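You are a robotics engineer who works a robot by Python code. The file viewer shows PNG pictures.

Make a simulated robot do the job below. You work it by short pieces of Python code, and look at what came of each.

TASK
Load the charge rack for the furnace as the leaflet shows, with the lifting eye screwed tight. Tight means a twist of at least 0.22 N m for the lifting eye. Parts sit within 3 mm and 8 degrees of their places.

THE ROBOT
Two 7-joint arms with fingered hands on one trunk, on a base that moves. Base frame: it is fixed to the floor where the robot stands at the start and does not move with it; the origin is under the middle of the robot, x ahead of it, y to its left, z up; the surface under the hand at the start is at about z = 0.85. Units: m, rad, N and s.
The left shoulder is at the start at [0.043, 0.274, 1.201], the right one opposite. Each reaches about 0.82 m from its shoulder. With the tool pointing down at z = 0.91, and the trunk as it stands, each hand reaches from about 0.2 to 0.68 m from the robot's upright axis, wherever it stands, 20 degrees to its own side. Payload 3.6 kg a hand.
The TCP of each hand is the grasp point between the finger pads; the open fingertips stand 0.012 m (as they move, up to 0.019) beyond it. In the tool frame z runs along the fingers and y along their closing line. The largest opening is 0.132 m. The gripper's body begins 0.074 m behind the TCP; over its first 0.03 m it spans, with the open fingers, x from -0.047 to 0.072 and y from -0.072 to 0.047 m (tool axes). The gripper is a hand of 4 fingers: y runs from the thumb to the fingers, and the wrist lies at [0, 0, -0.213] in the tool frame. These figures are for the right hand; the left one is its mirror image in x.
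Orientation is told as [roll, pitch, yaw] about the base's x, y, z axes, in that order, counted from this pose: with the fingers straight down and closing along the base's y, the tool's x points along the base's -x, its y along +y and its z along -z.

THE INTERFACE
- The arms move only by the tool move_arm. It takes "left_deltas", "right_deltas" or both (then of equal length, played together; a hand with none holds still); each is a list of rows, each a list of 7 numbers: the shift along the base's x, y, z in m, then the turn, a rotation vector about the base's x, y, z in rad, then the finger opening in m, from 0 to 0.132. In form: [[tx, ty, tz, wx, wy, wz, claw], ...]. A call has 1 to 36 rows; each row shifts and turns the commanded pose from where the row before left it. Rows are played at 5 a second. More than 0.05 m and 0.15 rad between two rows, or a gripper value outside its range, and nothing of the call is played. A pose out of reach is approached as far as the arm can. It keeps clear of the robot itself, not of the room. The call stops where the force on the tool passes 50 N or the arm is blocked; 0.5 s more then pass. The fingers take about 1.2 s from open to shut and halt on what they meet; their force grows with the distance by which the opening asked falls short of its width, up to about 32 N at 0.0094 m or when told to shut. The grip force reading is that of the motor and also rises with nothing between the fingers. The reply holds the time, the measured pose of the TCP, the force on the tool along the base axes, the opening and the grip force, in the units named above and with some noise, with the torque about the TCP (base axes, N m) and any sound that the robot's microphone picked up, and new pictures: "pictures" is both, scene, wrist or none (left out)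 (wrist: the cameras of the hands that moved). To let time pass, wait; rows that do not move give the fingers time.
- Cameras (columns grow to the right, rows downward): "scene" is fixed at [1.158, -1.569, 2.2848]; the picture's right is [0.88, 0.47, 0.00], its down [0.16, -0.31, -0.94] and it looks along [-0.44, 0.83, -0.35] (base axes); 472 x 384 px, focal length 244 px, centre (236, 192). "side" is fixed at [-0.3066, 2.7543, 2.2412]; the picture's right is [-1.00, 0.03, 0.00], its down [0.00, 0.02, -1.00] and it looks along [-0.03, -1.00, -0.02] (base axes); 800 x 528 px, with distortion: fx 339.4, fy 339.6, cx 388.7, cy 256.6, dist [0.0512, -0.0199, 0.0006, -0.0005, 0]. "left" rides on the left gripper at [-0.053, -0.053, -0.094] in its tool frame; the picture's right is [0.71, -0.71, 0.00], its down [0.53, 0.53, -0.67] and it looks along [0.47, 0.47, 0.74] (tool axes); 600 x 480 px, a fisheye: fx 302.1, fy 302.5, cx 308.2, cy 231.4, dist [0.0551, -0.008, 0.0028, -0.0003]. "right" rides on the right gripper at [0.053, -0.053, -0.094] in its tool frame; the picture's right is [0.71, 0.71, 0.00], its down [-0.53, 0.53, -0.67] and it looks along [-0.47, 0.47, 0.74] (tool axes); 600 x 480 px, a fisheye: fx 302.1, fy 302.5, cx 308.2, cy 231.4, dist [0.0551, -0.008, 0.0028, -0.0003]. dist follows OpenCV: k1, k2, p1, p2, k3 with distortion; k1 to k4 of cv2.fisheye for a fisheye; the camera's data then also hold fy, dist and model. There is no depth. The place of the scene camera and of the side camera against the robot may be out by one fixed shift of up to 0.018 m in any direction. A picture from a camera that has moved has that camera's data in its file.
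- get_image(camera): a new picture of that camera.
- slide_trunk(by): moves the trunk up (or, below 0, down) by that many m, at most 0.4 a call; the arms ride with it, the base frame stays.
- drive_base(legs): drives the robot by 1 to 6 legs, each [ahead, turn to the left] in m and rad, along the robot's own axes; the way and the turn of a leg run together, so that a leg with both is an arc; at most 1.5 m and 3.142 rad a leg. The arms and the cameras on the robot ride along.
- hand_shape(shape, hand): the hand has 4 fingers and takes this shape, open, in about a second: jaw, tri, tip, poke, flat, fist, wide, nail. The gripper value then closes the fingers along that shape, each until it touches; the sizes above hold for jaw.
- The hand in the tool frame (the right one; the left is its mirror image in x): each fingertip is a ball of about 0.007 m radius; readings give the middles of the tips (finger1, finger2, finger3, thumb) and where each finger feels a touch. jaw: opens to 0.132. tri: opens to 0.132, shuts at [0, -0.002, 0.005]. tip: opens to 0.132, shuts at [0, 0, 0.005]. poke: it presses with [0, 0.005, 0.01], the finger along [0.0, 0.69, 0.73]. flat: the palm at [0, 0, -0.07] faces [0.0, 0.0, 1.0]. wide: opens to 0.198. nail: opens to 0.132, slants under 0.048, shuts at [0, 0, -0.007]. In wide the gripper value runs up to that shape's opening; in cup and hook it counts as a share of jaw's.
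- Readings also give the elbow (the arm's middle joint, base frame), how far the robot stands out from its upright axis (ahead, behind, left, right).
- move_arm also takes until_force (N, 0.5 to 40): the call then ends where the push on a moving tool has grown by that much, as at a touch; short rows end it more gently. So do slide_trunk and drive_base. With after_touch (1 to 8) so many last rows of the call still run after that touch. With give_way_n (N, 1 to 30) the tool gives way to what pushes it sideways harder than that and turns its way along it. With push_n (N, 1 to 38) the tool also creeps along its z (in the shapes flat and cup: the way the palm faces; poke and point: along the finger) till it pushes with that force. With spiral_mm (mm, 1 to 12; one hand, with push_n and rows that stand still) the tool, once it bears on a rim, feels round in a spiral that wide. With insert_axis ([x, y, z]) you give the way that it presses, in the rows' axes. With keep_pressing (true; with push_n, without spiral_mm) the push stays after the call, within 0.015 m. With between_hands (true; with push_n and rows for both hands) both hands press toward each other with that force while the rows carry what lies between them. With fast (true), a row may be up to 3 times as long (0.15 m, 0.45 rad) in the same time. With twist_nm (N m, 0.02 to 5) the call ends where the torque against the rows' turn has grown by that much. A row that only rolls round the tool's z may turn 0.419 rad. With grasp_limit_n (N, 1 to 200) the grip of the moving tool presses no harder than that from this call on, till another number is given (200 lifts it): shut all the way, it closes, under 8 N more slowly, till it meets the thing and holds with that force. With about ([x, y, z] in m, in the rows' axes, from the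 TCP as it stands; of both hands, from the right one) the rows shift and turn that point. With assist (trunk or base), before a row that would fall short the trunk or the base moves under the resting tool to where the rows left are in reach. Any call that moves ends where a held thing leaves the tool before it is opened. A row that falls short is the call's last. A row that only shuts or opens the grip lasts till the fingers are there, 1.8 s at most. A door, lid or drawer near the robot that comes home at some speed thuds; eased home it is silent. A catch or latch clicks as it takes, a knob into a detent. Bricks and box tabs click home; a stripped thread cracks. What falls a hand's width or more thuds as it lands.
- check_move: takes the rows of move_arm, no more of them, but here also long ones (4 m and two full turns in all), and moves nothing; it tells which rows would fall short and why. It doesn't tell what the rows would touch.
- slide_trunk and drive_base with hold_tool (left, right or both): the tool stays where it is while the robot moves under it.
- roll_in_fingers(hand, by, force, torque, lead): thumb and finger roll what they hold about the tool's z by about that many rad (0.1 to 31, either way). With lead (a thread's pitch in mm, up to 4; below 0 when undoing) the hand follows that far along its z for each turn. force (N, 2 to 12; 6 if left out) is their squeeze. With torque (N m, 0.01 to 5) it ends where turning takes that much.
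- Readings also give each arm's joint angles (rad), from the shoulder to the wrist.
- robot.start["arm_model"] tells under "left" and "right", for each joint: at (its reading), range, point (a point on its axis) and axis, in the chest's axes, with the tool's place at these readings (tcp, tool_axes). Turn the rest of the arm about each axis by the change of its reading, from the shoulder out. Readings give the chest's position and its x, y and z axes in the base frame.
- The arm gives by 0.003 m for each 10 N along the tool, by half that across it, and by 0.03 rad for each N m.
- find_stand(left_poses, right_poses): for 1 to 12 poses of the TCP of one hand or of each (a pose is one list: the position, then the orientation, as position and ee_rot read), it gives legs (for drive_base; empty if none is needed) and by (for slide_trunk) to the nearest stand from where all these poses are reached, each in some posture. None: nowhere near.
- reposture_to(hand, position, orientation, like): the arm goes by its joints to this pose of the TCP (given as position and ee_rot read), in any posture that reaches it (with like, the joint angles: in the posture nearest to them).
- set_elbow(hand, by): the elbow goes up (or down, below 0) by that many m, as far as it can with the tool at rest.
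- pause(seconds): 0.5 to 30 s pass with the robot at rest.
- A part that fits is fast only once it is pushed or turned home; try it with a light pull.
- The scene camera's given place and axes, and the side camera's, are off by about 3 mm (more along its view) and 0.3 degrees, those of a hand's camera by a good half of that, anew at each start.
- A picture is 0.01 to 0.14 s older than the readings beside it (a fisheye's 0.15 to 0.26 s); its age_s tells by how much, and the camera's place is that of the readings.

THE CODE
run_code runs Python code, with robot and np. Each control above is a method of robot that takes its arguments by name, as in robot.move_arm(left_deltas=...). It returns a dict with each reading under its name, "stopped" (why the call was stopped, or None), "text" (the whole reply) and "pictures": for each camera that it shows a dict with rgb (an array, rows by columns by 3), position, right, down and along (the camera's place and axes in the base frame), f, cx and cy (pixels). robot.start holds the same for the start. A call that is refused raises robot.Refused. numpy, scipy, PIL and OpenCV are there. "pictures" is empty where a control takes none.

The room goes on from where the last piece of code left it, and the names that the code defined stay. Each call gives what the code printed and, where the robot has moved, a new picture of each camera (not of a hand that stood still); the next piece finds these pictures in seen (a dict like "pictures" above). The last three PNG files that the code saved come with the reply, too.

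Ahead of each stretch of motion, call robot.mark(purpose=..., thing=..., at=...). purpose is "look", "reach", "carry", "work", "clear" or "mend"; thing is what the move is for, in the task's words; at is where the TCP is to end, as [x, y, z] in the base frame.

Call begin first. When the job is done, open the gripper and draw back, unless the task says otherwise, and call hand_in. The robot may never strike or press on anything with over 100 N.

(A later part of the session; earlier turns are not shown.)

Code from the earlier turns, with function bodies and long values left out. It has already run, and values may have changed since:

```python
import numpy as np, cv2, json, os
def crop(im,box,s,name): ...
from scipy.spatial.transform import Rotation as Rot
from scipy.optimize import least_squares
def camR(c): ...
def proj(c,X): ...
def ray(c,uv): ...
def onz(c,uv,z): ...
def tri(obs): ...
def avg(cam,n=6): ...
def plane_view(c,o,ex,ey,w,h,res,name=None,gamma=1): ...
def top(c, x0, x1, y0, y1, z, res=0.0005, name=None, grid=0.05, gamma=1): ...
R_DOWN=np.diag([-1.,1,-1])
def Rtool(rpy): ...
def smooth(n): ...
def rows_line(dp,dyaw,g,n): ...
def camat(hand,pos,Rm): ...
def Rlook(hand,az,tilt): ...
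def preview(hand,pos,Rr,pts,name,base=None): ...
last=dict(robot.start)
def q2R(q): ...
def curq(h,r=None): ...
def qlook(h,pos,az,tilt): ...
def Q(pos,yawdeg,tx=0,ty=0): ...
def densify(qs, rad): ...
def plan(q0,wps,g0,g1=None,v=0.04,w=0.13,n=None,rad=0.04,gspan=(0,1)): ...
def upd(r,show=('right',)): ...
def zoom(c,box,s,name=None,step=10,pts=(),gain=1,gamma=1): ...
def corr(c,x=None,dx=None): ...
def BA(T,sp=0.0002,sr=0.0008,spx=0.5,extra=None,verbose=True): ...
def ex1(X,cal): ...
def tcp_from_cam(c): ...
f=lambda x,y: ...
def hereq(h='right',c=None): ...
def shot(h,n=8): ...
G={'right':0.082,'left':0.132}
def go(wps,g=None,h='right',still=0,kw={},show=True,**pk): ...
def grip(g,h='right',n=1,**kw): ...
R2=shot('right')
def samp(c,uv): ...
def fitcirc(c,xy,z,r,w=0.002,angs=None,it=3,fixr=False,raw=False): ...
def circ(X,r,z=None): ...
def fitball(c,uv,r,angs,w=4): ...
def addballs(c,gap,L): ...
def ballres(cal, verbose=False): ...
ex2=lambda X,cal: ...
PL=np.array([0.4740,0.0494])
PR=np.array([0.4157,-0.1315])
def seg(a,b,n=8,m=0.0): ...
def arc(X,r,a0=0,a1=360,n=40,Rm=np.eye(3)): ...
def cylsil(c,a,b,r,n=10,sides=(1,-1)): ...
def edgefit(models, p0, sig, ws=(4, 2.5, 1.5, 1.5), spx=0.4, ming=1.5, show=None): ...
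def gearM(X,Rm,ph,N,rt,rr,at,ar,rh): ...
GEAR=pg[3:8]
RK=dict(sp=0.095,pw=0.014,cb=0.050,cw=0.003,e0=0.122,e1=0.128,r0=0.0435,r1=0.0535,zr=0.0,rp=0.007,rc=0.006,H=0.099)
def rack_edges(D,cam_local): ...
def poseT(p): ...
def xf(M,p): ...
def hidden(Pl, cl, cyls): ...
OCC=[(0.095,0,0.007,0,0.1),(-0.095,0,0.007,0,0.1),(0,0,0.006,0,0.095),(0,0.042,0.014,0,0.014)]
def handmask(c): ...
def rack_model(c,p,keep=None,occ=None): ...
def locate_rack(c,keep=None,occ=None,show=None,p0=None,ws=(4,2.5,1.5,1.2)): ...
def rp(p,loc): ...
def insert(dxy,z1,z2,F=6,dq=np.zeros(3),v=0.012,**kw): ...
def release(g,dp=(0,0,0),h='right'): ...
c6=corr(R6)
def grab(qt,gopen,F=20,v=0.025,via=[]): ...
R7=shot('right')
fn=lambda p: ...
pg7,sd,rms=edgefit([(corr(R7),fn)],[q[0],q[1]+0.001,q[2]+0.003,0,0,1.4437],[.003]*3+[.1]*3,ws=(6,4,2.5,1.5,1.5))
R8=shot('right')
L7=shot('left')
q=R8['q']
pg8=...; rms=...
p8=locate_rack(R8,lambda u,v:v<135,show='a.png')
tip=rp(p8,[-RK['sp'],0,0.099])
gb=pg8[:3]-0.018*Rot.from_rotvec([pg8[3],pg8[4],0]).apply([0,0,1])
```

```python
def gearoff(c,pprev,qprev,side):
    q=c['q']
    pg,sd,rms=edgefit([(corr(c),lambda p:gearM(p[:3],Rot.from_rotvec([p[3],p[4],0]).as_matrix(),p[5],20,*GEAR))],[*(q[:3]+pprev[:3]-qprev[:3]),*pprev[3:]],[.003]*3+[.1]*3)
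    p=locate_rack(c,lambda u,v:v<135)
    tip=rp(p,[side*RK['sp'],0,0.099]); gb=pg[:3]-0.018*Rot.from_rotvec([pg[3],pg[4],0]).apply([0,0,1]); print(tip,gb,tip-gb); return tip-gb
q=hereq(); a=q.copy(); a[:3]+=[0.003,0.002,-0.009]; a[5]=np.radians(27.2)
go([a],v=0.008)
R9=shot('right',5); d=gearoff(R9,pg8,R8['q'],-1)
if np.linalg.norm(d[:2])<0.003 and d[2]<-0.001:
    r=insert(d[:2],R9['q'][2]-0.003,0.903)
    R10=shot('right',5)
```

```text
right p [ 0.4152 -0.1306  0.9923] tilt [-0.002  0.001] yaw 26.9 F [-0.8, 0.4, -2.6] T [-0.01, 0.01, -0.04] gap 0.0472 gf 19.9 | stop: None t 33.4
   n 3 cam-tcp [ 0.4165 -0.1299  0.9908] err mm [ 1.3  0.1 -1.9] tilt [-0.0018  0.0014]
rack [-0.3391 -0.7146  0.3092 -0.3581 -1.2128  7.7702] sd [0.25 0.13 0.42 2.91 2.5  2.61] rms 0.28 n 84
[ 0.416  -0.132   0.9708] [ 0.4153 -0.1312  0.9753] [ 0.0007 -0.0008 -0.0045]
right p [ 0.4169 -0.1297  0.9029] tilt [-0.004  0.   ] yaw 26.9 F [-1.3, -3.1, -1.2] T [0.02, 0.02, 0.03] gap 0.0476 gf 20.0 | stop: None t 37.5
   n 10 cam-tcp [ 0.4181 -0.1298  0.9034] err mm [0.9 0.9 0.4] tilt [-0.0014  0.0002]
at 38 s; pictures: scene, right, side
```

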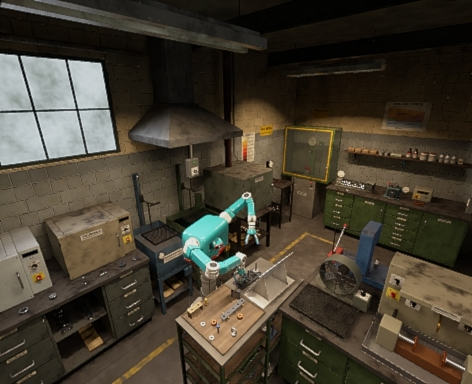

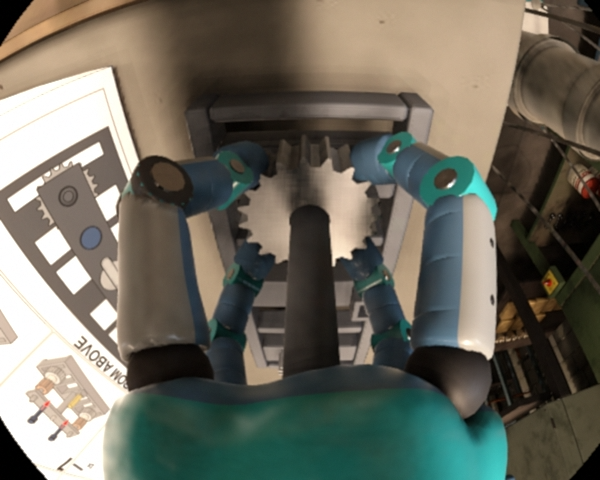

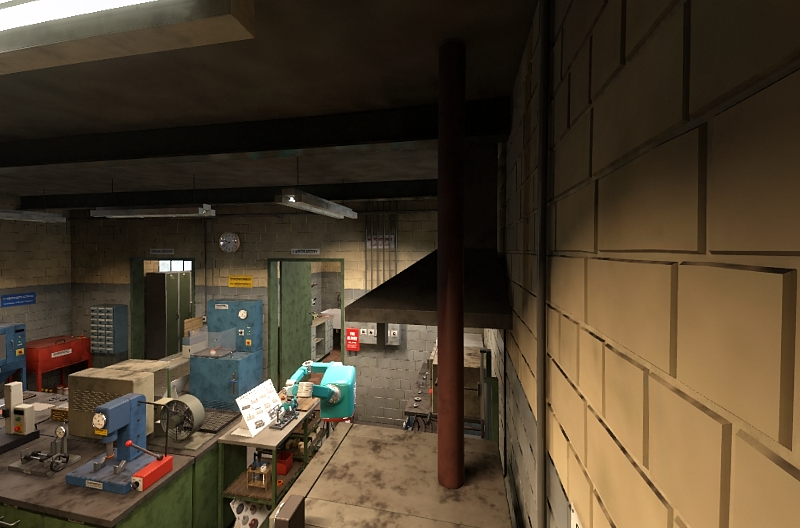

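```python
c7=corr(R7)
def ringM(c,X,ro,ri,h,Rm=np.eye(3),bot=True):
    X=np.array(X); v=np.asarray(c['position'])-X; a=np.degrees(np.arctan2(v[1],v[0]))
    E=[arc(X,ro,a+100,a+260,24,Rm),arc(X,ri,n=36,Rm=Rm)]
    if bot: E+=[arc(X-h*Rm[:,2],ro,a-60,a+60,20,Rm),arc(X-h*Rm[:,2],ri,a+140,a+220,10,Rm)]
    return np.vstack(E)
m=[(c,(lambda p,c=c:ringM(c,p[:3],p[3],p[4],p[5]))) for c in(c6,)]+[(c7,lambda p:ringM(c7,p[:3]+p[6:9],p[3],p[4],p[5]))]
ps,sd,rms=edgefit(m,[0.3716,-0.5987,0.870,0.015,0.008,0.015,0,0,0],[.003,.003,.003,.003,.002,.003,.001,.001,.001],ws=(6,4,2,1.5),show=['a.png','b.png']);print(ps,sd,rms)
top(c6,0.3,0.62,-0.74,-0.46,0.860,0.00025,'c.png',0.02);
```

```text
[ 0.371  -0.599   0.8739  0.0138  0.0078  0.0133  0.0006  0.0003  0.0011] [0.0012 0.     0.0039 0.0003 0.0002 0.0003 0.0003 0.0001 0.0018] 0.201462534692478
at 38 s; pictures: a.png, b.png, c.png
```

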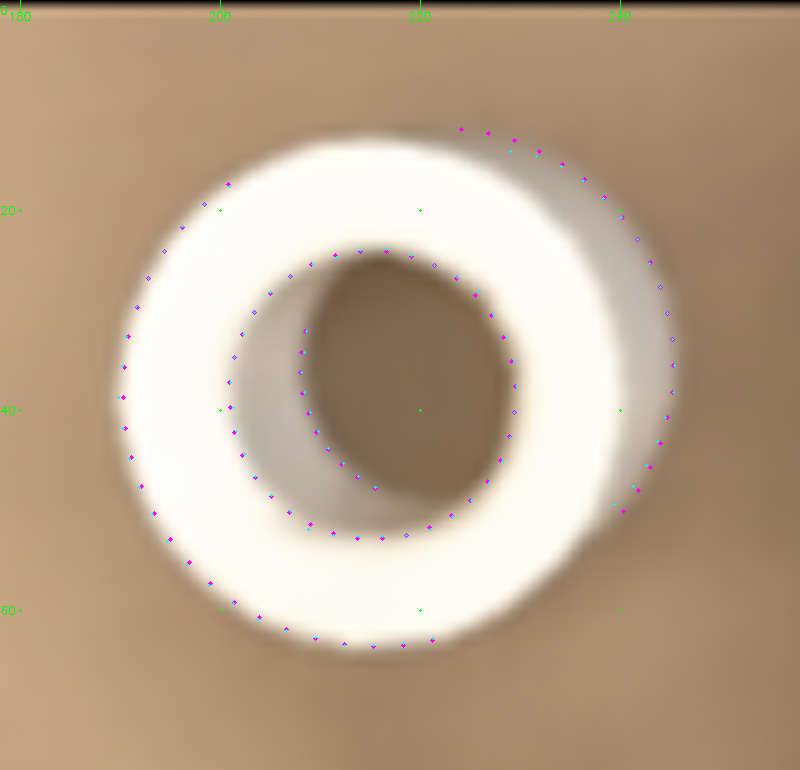

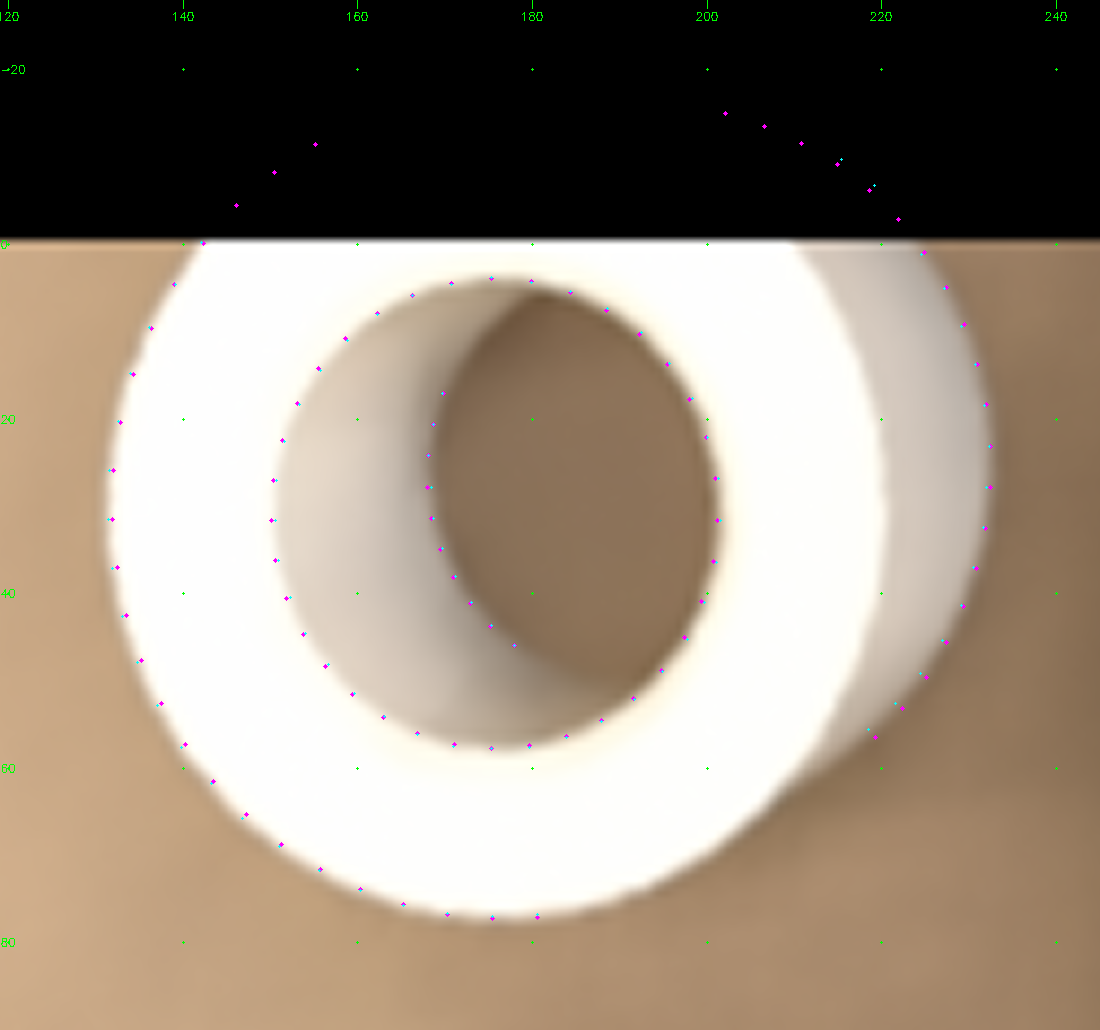

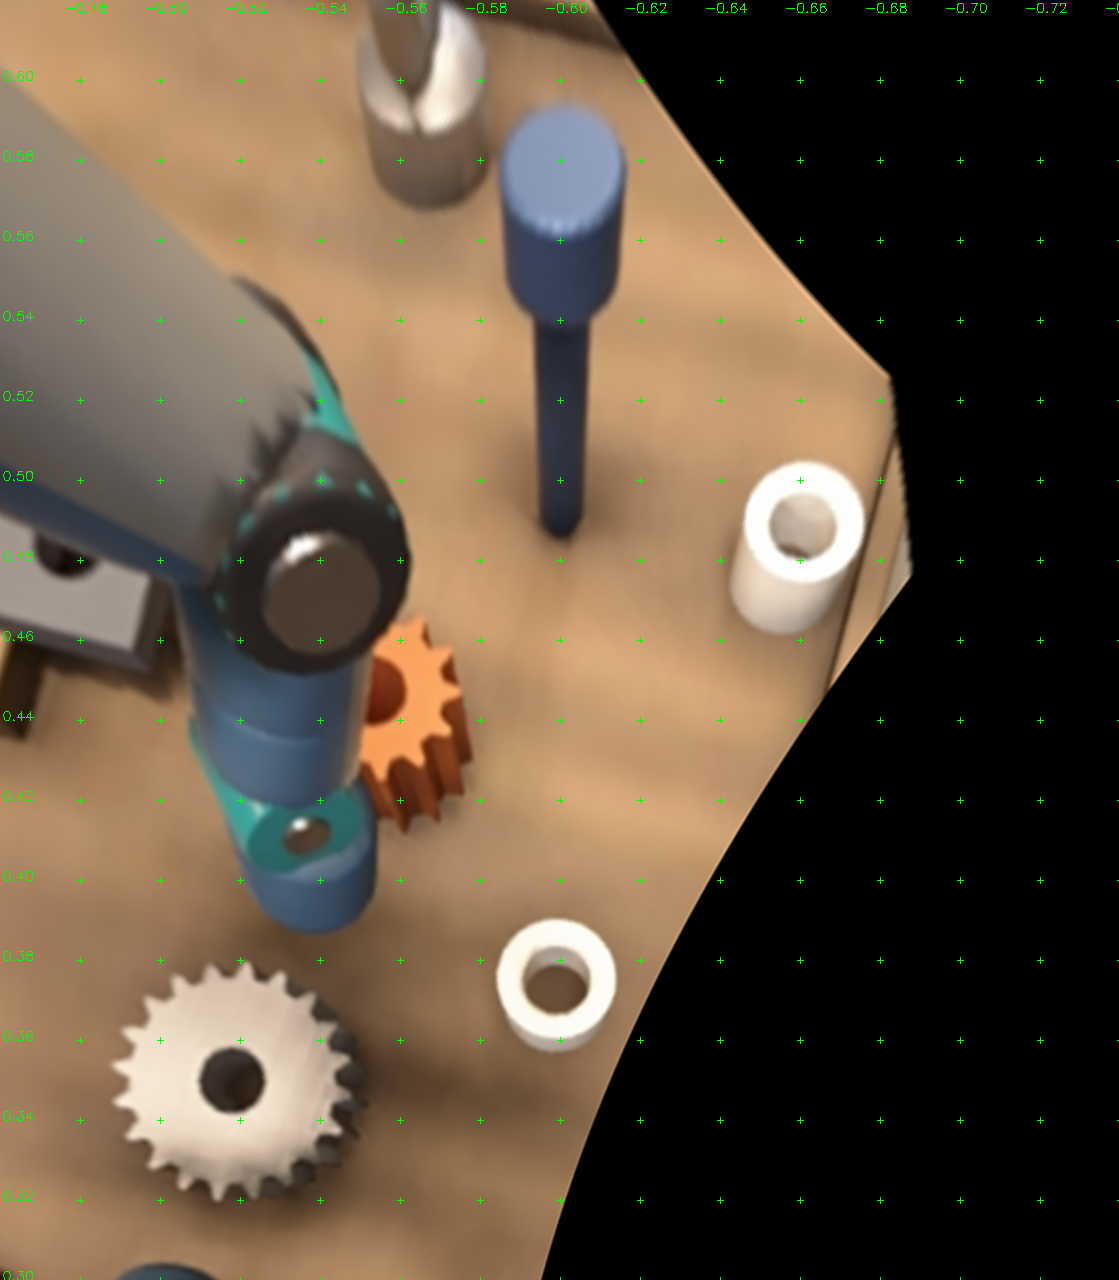

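```python
robot.mark(purpose='clear',thing='second large gear',at=[0.417,-0.131,1.01])
release(0.068,(-0.0004,-0.001,-0.001))
q=hereq()
robot.mark(purpose='reach',thing='first spacer',at=[0.372,-0.599,0.870])
q0=hereq(); wps=[Q([q[0],q[1],1.02],27),Q([0.372,-0.599,1.01],27),Q([0.372,-0.599,0.915],27)]
r=go(wps,0.046,rad=[0.025,0.07],v=0.045,gspan=(0.4,0.8))
R11=shot('right'); zoom(R11,(0,0,600,400),2.4,'a.png',50)
L8=shot('left'); zoom(L8,(190,120,390,290),6,'c.png',10,gain=1.4);
```

```text
right p [ 0.4167 -0.1298  0.903 ] tilt [0.    0.001] yaw 27.0 F [-0.6, 0.4, -0.3] T [-0.02, 0.03, 0.0] gap 0.0619 gf 0.1 | stop: None t 38.4
right p [ 0.3695 -0.5981  0.9125] tilt [0.    0.001] yaw 27.0 F [1.0, 0.9, 0.1] T [0.02, 0.02, 0.04] gap 0.0459 gf 0.1 | stop: None t 42.3
   n 17 cam-tcp [ 0.3704 -0.5977  0.9131] err mm [-1.6  1.3 -1.9] tilt [-0.0028  0.0015]
at 42 s; pictures: scene, right, side, a.png, c.png
```

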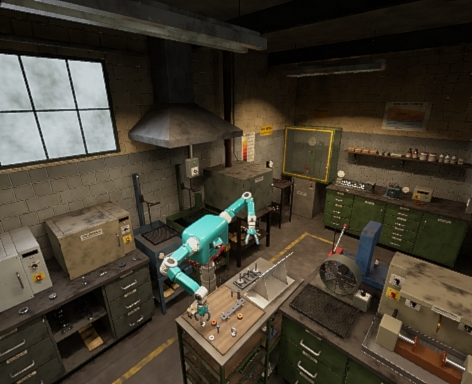

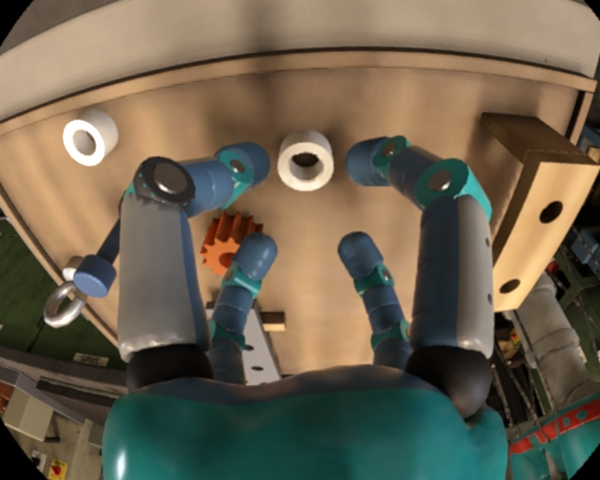

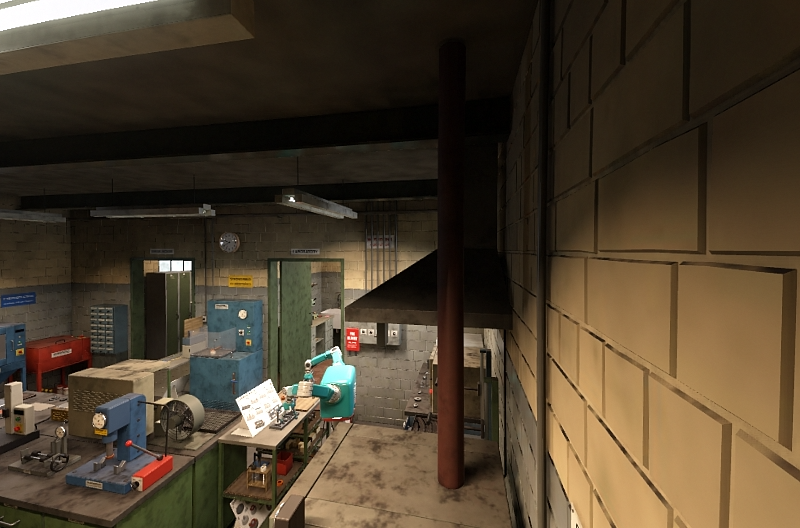

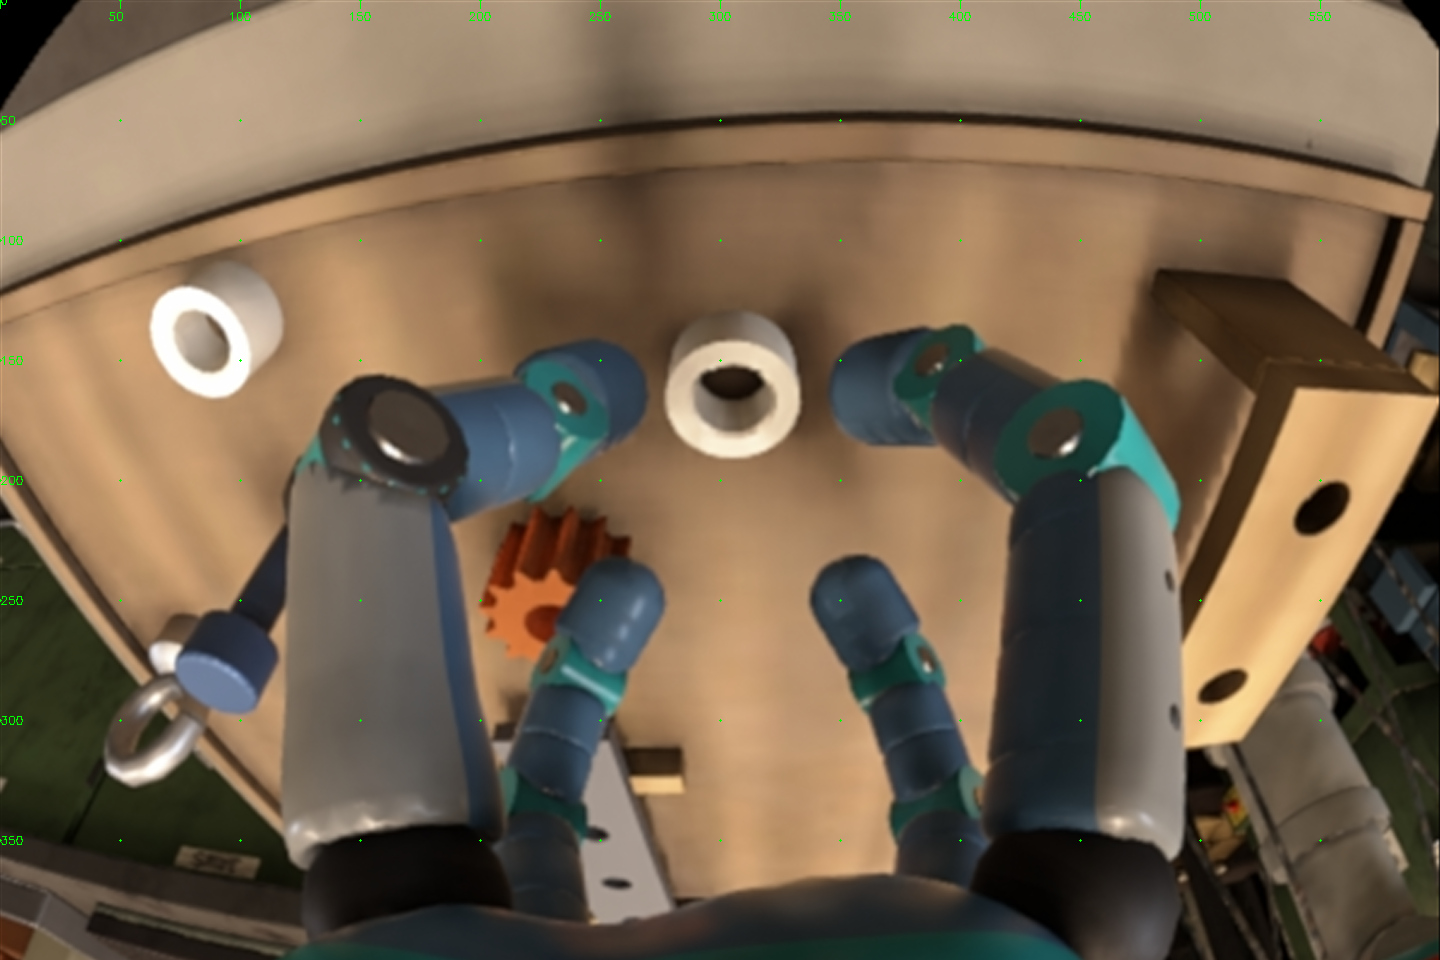

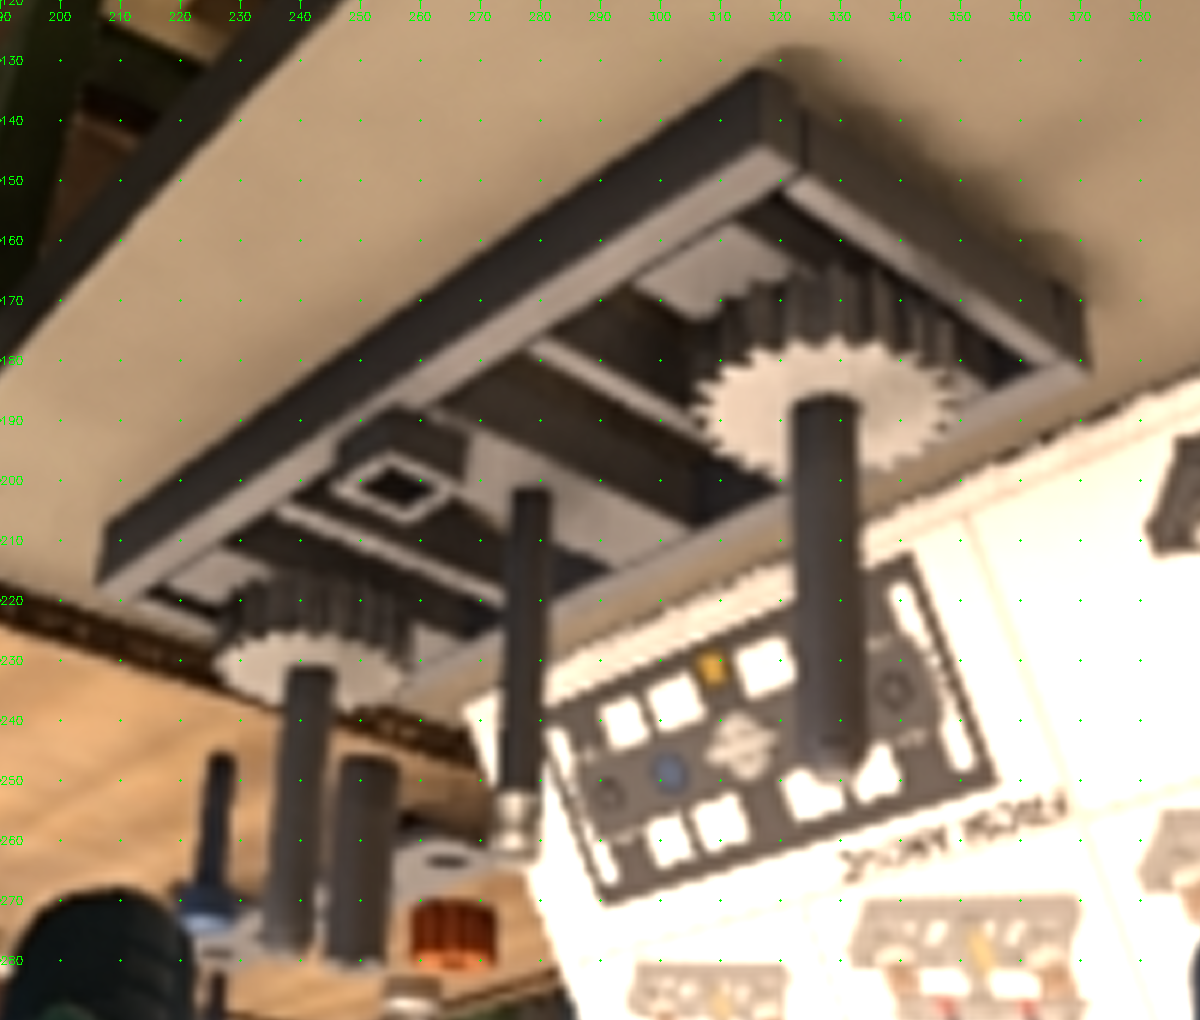

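```python
c11=corr(R11)
m=[(c6,lambda p:ringM(c6,p[:3]+p[6:9],p[3],p[4],p[5])),(c11,lambda p:ringM(c11,p[:3],p[3],p[4],p[5]))]
x0=onz(c11,(305.5,166),0.8695)
ps,sd,rms=edgefit(m,[*x0,0.014,0.008,0.014,0,0,0],[.003,.003,.003,.001,.001,.002,.001,.001,.001],ws=(4,2,1.5),show=[None,'a.png']);print(ps,sd,rms)
m=[(c6,lambda p:ringM(c6,p[:3]+p[6:9],p[3],p[4],p[5])),(c11,lambda p:ringM(c11,p[:3],p[3],p[4],p[5]))]
x0=onz(c11,(83.5,142),0.8695)
ps1,sd,rms=edgefit(m,[*x0,0.014,0.008,0.014,0,0,0],[.003,.003,.003,.001,.001,.002,.001,.001,.001],ws=(4,2,1.5),show=[None,'b.png']);print(ps1,sd,rms)
zoom(R2,(380,60,480,200),9,'c.png',10);
```

```text
[ 0.371  -0.5991  0.8728  0.0141  0.008   0.0139  0.001   0.0001 -0.0024] [0.0003 0.0009 0.0017 0.0002 0.0001 0.0002 0.0004 0.0009 0.0008] 0.1946614976957475
[ 0.4783 -0.6568  0.8721  0.0146  0.0079  0.0136  0.0003 -0.0002 -0.0012] [0.0016 0.0002 0.0016 0.0002 0.0001 0.0002 0.0006 0.0008 0.0007] 0.20019371376435988
at 42 s; pictures: a.png, b.png, c.png
```

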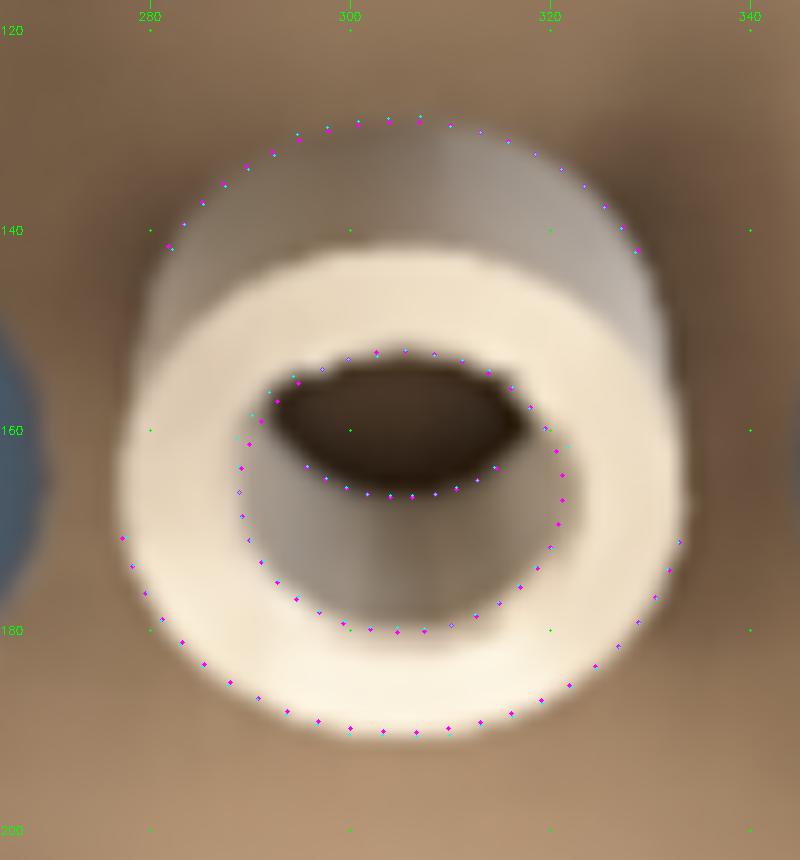

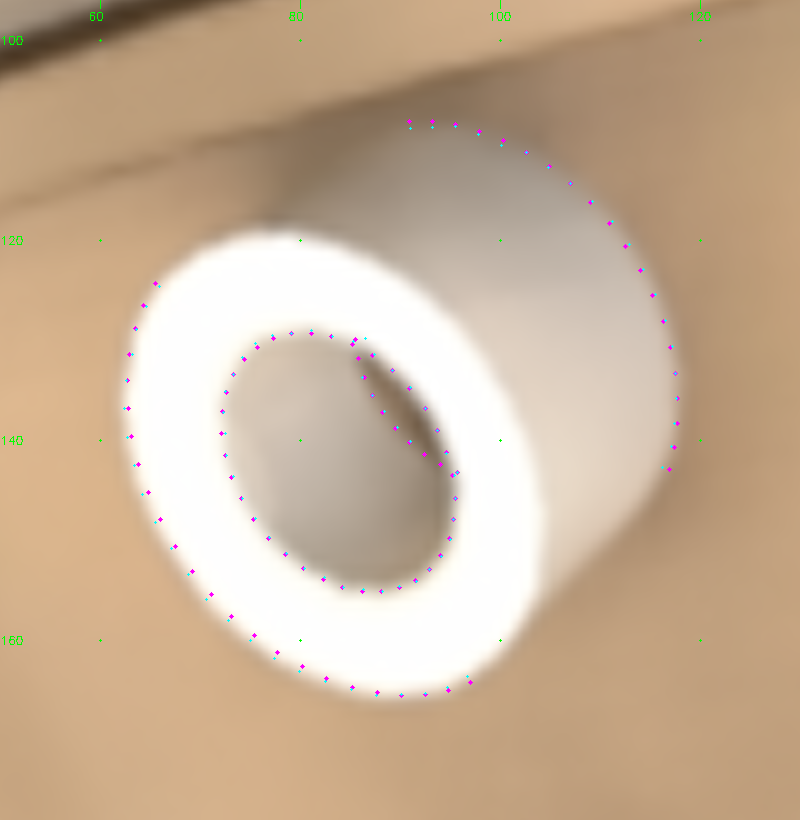

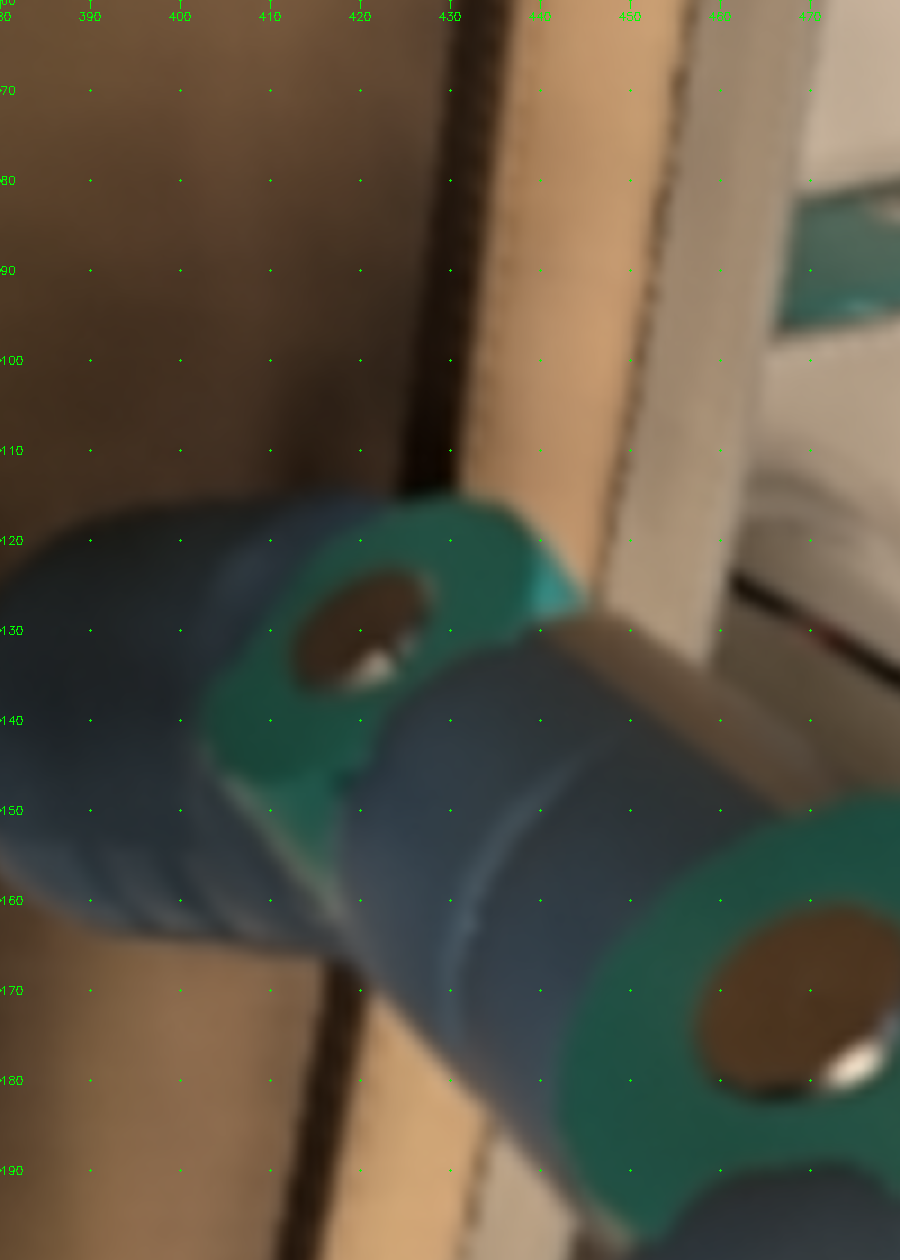

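```python
r=grab(Q([0.3712,-0.5988,0.8718],27),0.044,F=15,v=0.015)
R12=shot('right',5);q=R12['q']; c=corr(R12)
def fitring(cr,x0,ro,ri,h,show=None,bot=True,ws=(6,4,2,1.5)):
    c=corr(cr)
    def fn(p):
        Rm=Rot.from_rotvec([p[3],p[4],0]).as_matrix(); X=p[:3]; v=np.asarray(c['position'])-x0; a=np.degrees(np.arctan2(v[1],v[0]))
        E=[arc(X,ro,n=60,Rm=Rm),arc(X,ri,n=48,Rm=Rm)]
        if bot: E+=[arc(X-h*Rm[:,2],ro,a-22,a+22,12,Rm)]
        return np.vstack(E)
    p,sd,rms=edgefit([(c,fn)],[*x0,0,0],[.003]*3+[.1]*2,ws=ws,show=[show]); print('ring',p,'rel',p[:3]-cr['q'][:3],'sd',np.round(sd*1e3,1),'rms %.2f'%rms); return p
pr=fitring(R12,q[:3]+[0,0,0.001],0.0141,0.008,0.014,'a.png')
```

```text
right p [ 0.3724 -0.6003  0.8736] tilt [-0.004  0.001] yaw 27.0 F [-1.1, 0.1, -0.3] T [0.01, 0.01, 0.02] gap 0.0248 gf 15.3 | stop: None t 45.1
  tips [[0.0185, -0.0007, 0.005], [0.0001, 0.0174, 0.0053], [-0.016, -0.0001, 0.005], [-0.0001, -0.0184, 0.0034]] touch [[0.0142, 0.0004, 0.0054], [-0.0004, 0.014, 0.0051], [-0.0144, -0.0002, 0.005], [-0.0004, -0.0137, 0.0043]]
  cam-tcp [ 0.3726 -0.6014  0.8725]
ring [ 0.3721 -0.6026  0.8751  0.0218 -0.0078] rel [-0.0004 -0.0012  0.0026] sd [0.1 0.1 0.2 8.1 8.7] rms 0.31
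at 45 s; pictures: scene, right, side, a.png
```

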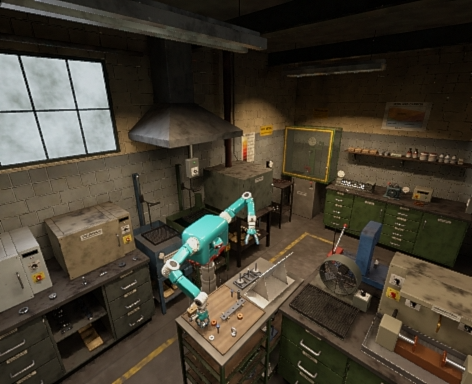

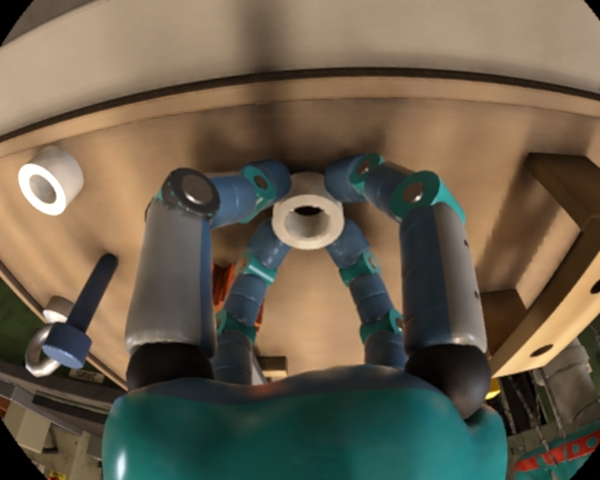

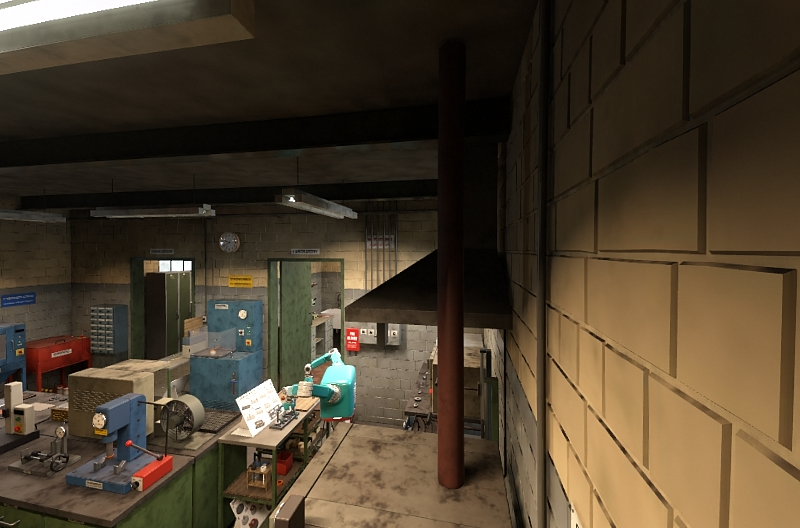

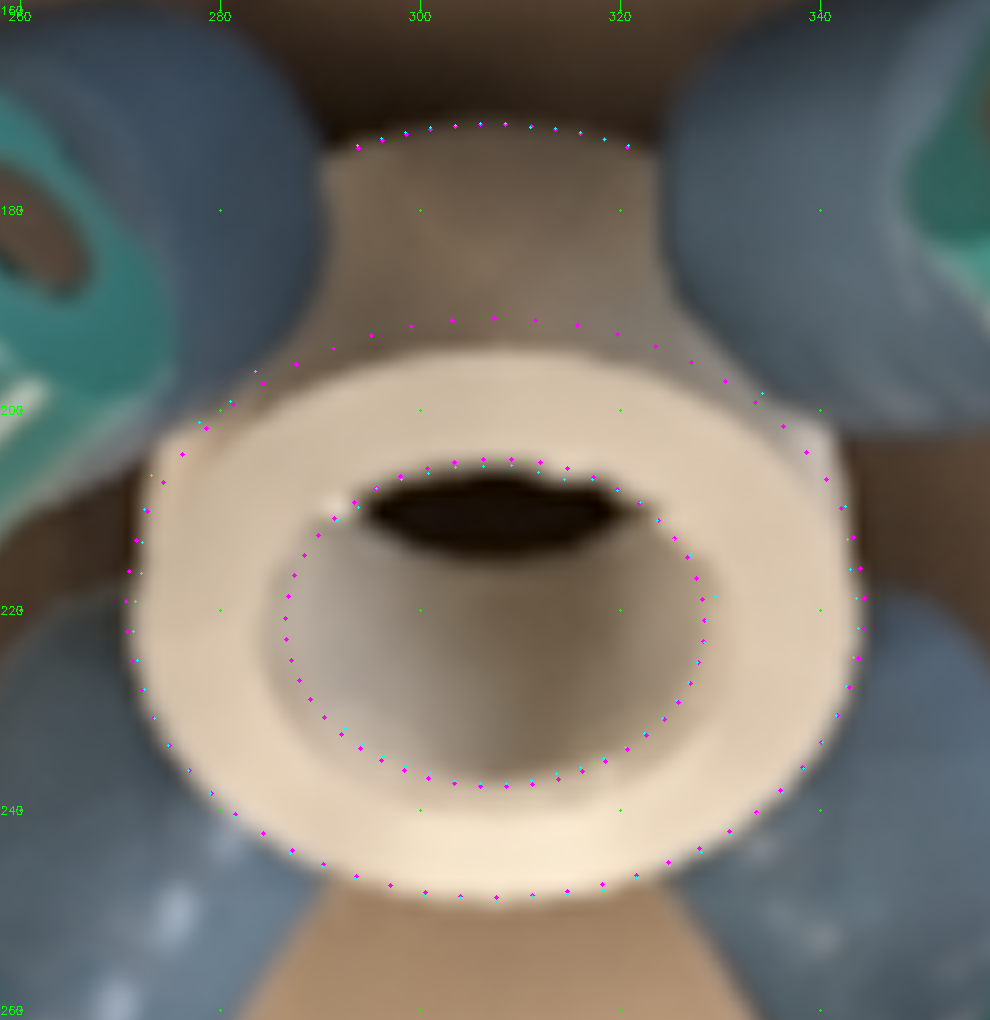

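```python
def plan(q0,wps,g0,g1=None,v=0.04,w=0.13,n=None,rad=0.04,gspan=(0,1),tail=None):
    D=densify([q0]+list(wps),rad); d=np.diff(D,axis=0)
    cost=np.maximum(np.linalg.norm(d[:,:3],axis=1)/v,np.linalg.norm(d[:,3:],axis=1)/w)+1e-9
    S=np.concatenate([[0],np.cumsum(cost)])
    if tail is None: tail=[0.06,0.16,0.35,0.6,0.85] if v>0.03 else [0.27,0.65]
    def prof(n):
        k=np.arange(n); vv=np.minimum(1,(k+0.9)/2.6)
        for i,t in enumerate(tail[:n]): vv[n-1-i]=min(vv[n-1-i],t)
        return vv
    if n is None:
        n=1
        while prof(n).sum()<S[-1]: n+=1
    vv=prof(n); s=np.concatenate([[0],np.cumsum(vv)])/vv.sum()*S[-1]
    Qs=np.stack([np.interp(s,S,D[:,j]) for j in range(6)],1)
    g1=g0 if g1 is None else g1
    rows=[]
    for i in range(n):
        f=np.clip(((i+1)/n-gspan[0])/(gspan[1]-gspan[0]),0,1)
        rows.append([*map(float,Qs[i+1,:3]-Qs[i,:3]),*map(float,(q2R(Qs[i+1])*q2R(Qs[i]).inv()).as_rotvec()),float(g0+(g1-g0)*f)])
    return rows
def touch_center(r=None):
    t=np.array((r or last)['right_touch'],float); s=least_squares(lambda p:np.linalg.norm(t[:,:2]-p[:2],axis=1)-p[2],[0,0,0.015]).x
    return s
def inhand(q,xyz): return q[:3]+(q2R(q).as_matrix()@R_DOWN)@np.array(xyz,float)
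OCC.append((-0.095,0,0.028,0,0.018))
robot.mark(purpose='carry',thing='first spacer',at=[0.474,0.0494,0.904])
q=hereq()
r=go([Q([q[0],q[1],0.99],27),Q([0.39,-0.15,1.02],27),Q([*PL,1.02],27),Q([*PL,0.994],27)],rad=[0.05,0.1,0.02],v=0.045)
print(r['right_touch'],touch_center())
R13=shot('right');L9=shot('left');q=R13['q']
pr=fitring(R13,q[:3]+[0,0,0.001],0.0141,0.008,0.014)
p13=locate_rack(R13,lambda u,v:v<160,show='a.png')
tip=rp(p13,[RK['sp'],0,0.099]); b=inhand(q,[*touch_center()[:2],0.013]); print(tip,b,tip-b)
zoom(L9,(280,210,380,310),9,'b.png',10,gain=1.3);
```

```text
right p [0.4755 0.0505 0.9943] tilt [ 0.007 -0.003] yaw 27.0 F [0.8, 0.5, -0.1] T [0.0, 0.02, 0.02] gap 0.0243 gf 15.5 | stop: None t 49.8
   n 22 cam-tcp [0.4754 0.0501 0.9938] err mm [ 1.4  0.7 -0.2] tilt [ 0.006 -0.002]
[[0.0135, 0.0008, 0.0046], [0.0005, 0.0132, 0.0051], [-0.014, 0.0005, 0.0054], [0.0002, -0.0148, 0.0047]] [-0.0002 -0.0008  0.0139]
ring [ 0.4754  0.0489  0.9971  0.0341 -0.0197] rel [-0.     -0.0012  0.0033] sd [0.1 0.1 0.2 6.5 8.3] rms 0.27
rack [ 0.0817 -0.1652 -2.1566  1.8206  0.0647 -2.2499] sd [0.11 0.07 0.35 2.89 1.42 1.29] rms 0.19 n 132
[0.4742 0.0489 0.9685] [0.476  0.0496 0.9808] [-0.0019 -0.0007 -0.0123]
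at 50 s; pictures: scene, right, side, a.png, b.png
```

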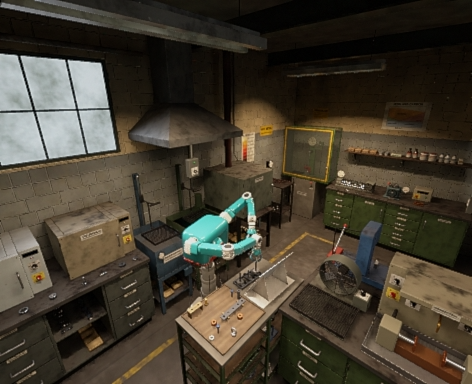

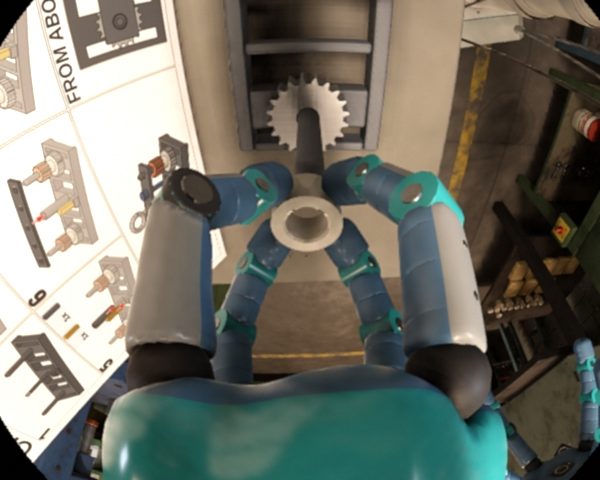

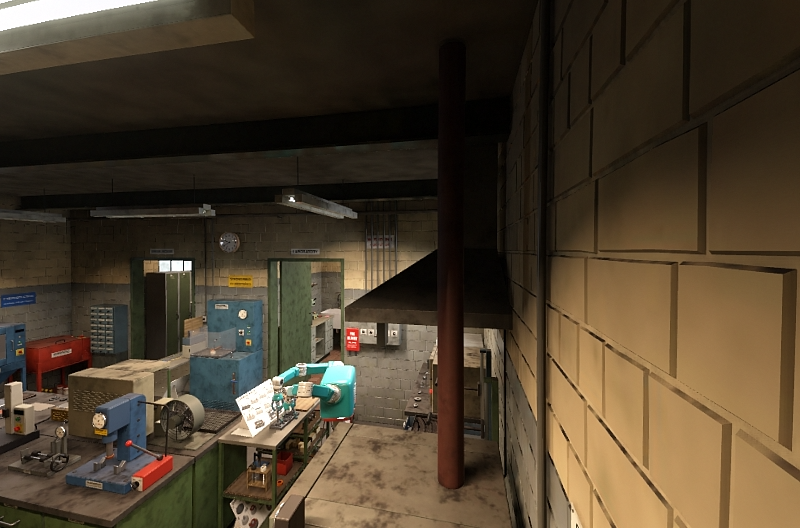

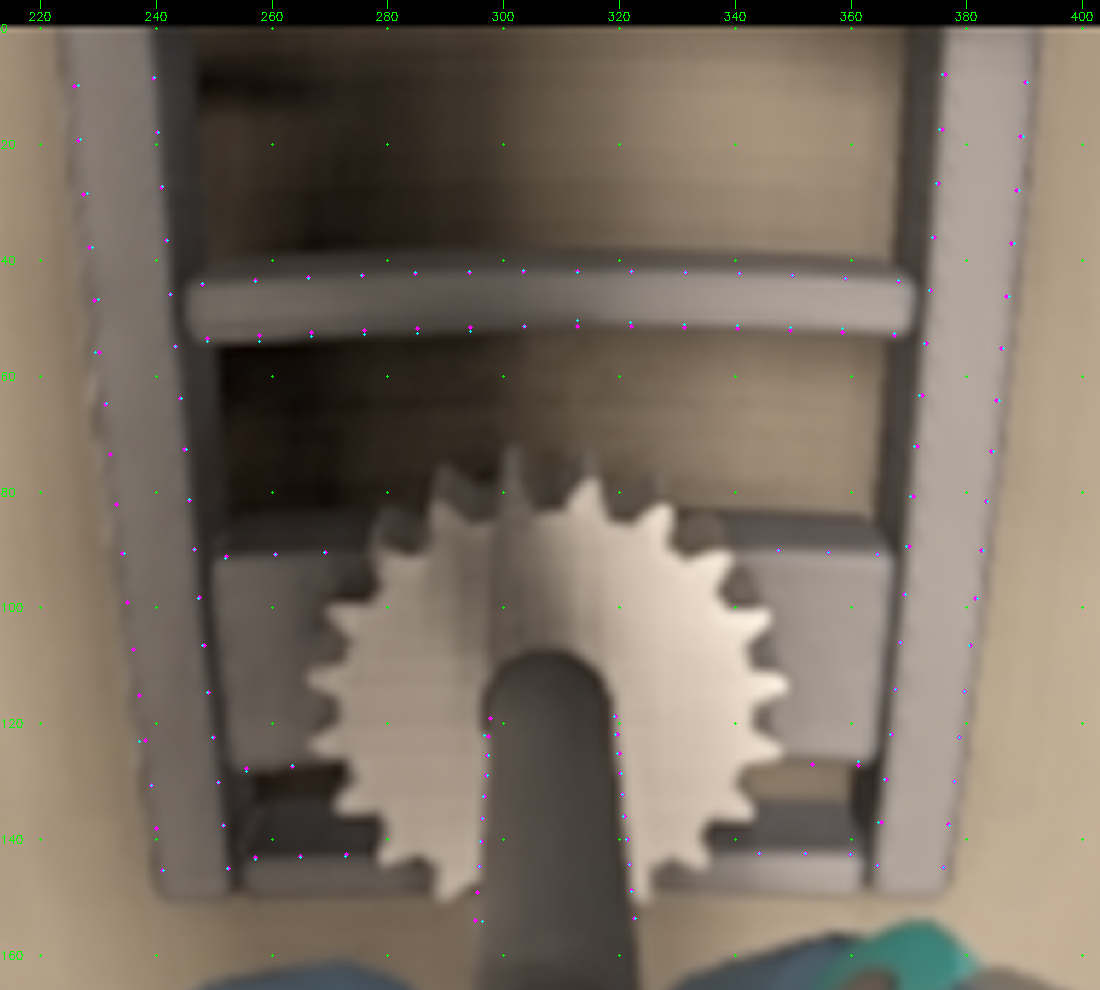

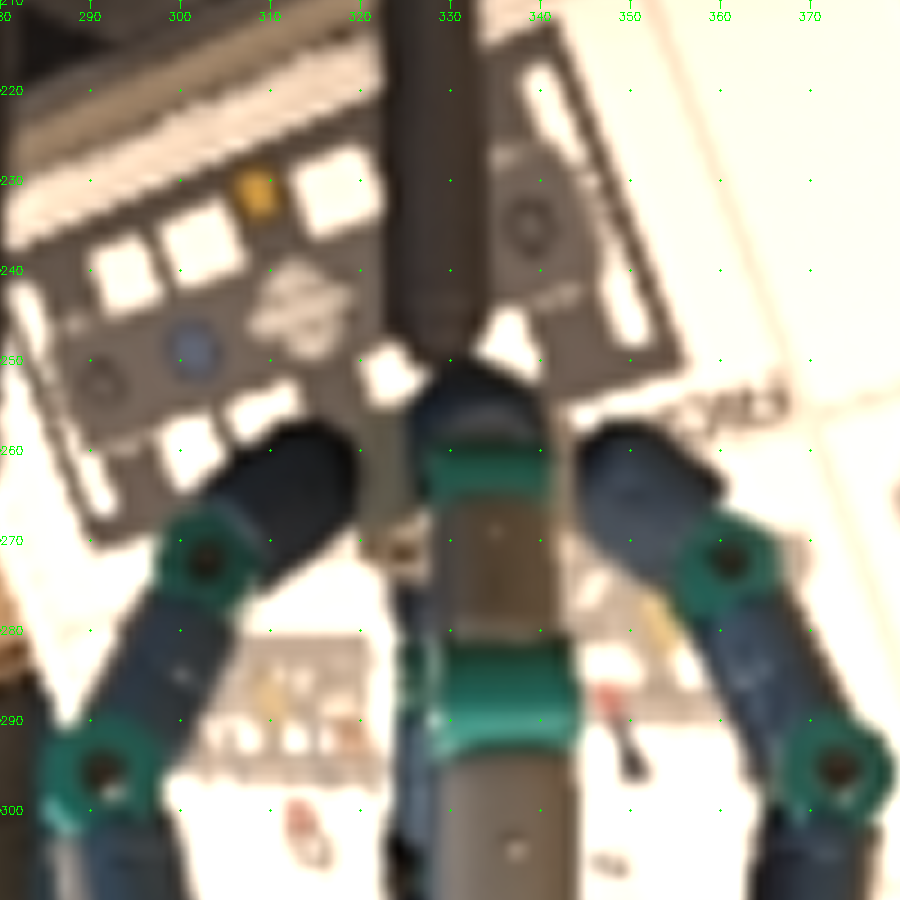

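```python
r=insert(np.array([-0.0021,-0.0012]),q[2]-0.005,0.9035,F=5)
R14=shot('right',5);L10=shot('left',5)
zoom(L10,(280,150,380,260),9,'b.png',10,gain=1.6);
```

```text
right p [0.4724 0.049  0.9047] tilt [ 0.007 -0.003] yaw 27.0 F [-0.2, 0.2, 0.1] T [-0.01, 0.01, 0.0] gap 0.0248 gf 15.1 | stop: None t 53.9
   n 10 cam-tcp [0.4748 0.0482 0.9044] err mm [ 1.5 -0.7  0.9] tilt [0.0058 0.0004]
at 54 s; pictures: scene, right, side, b.png
```

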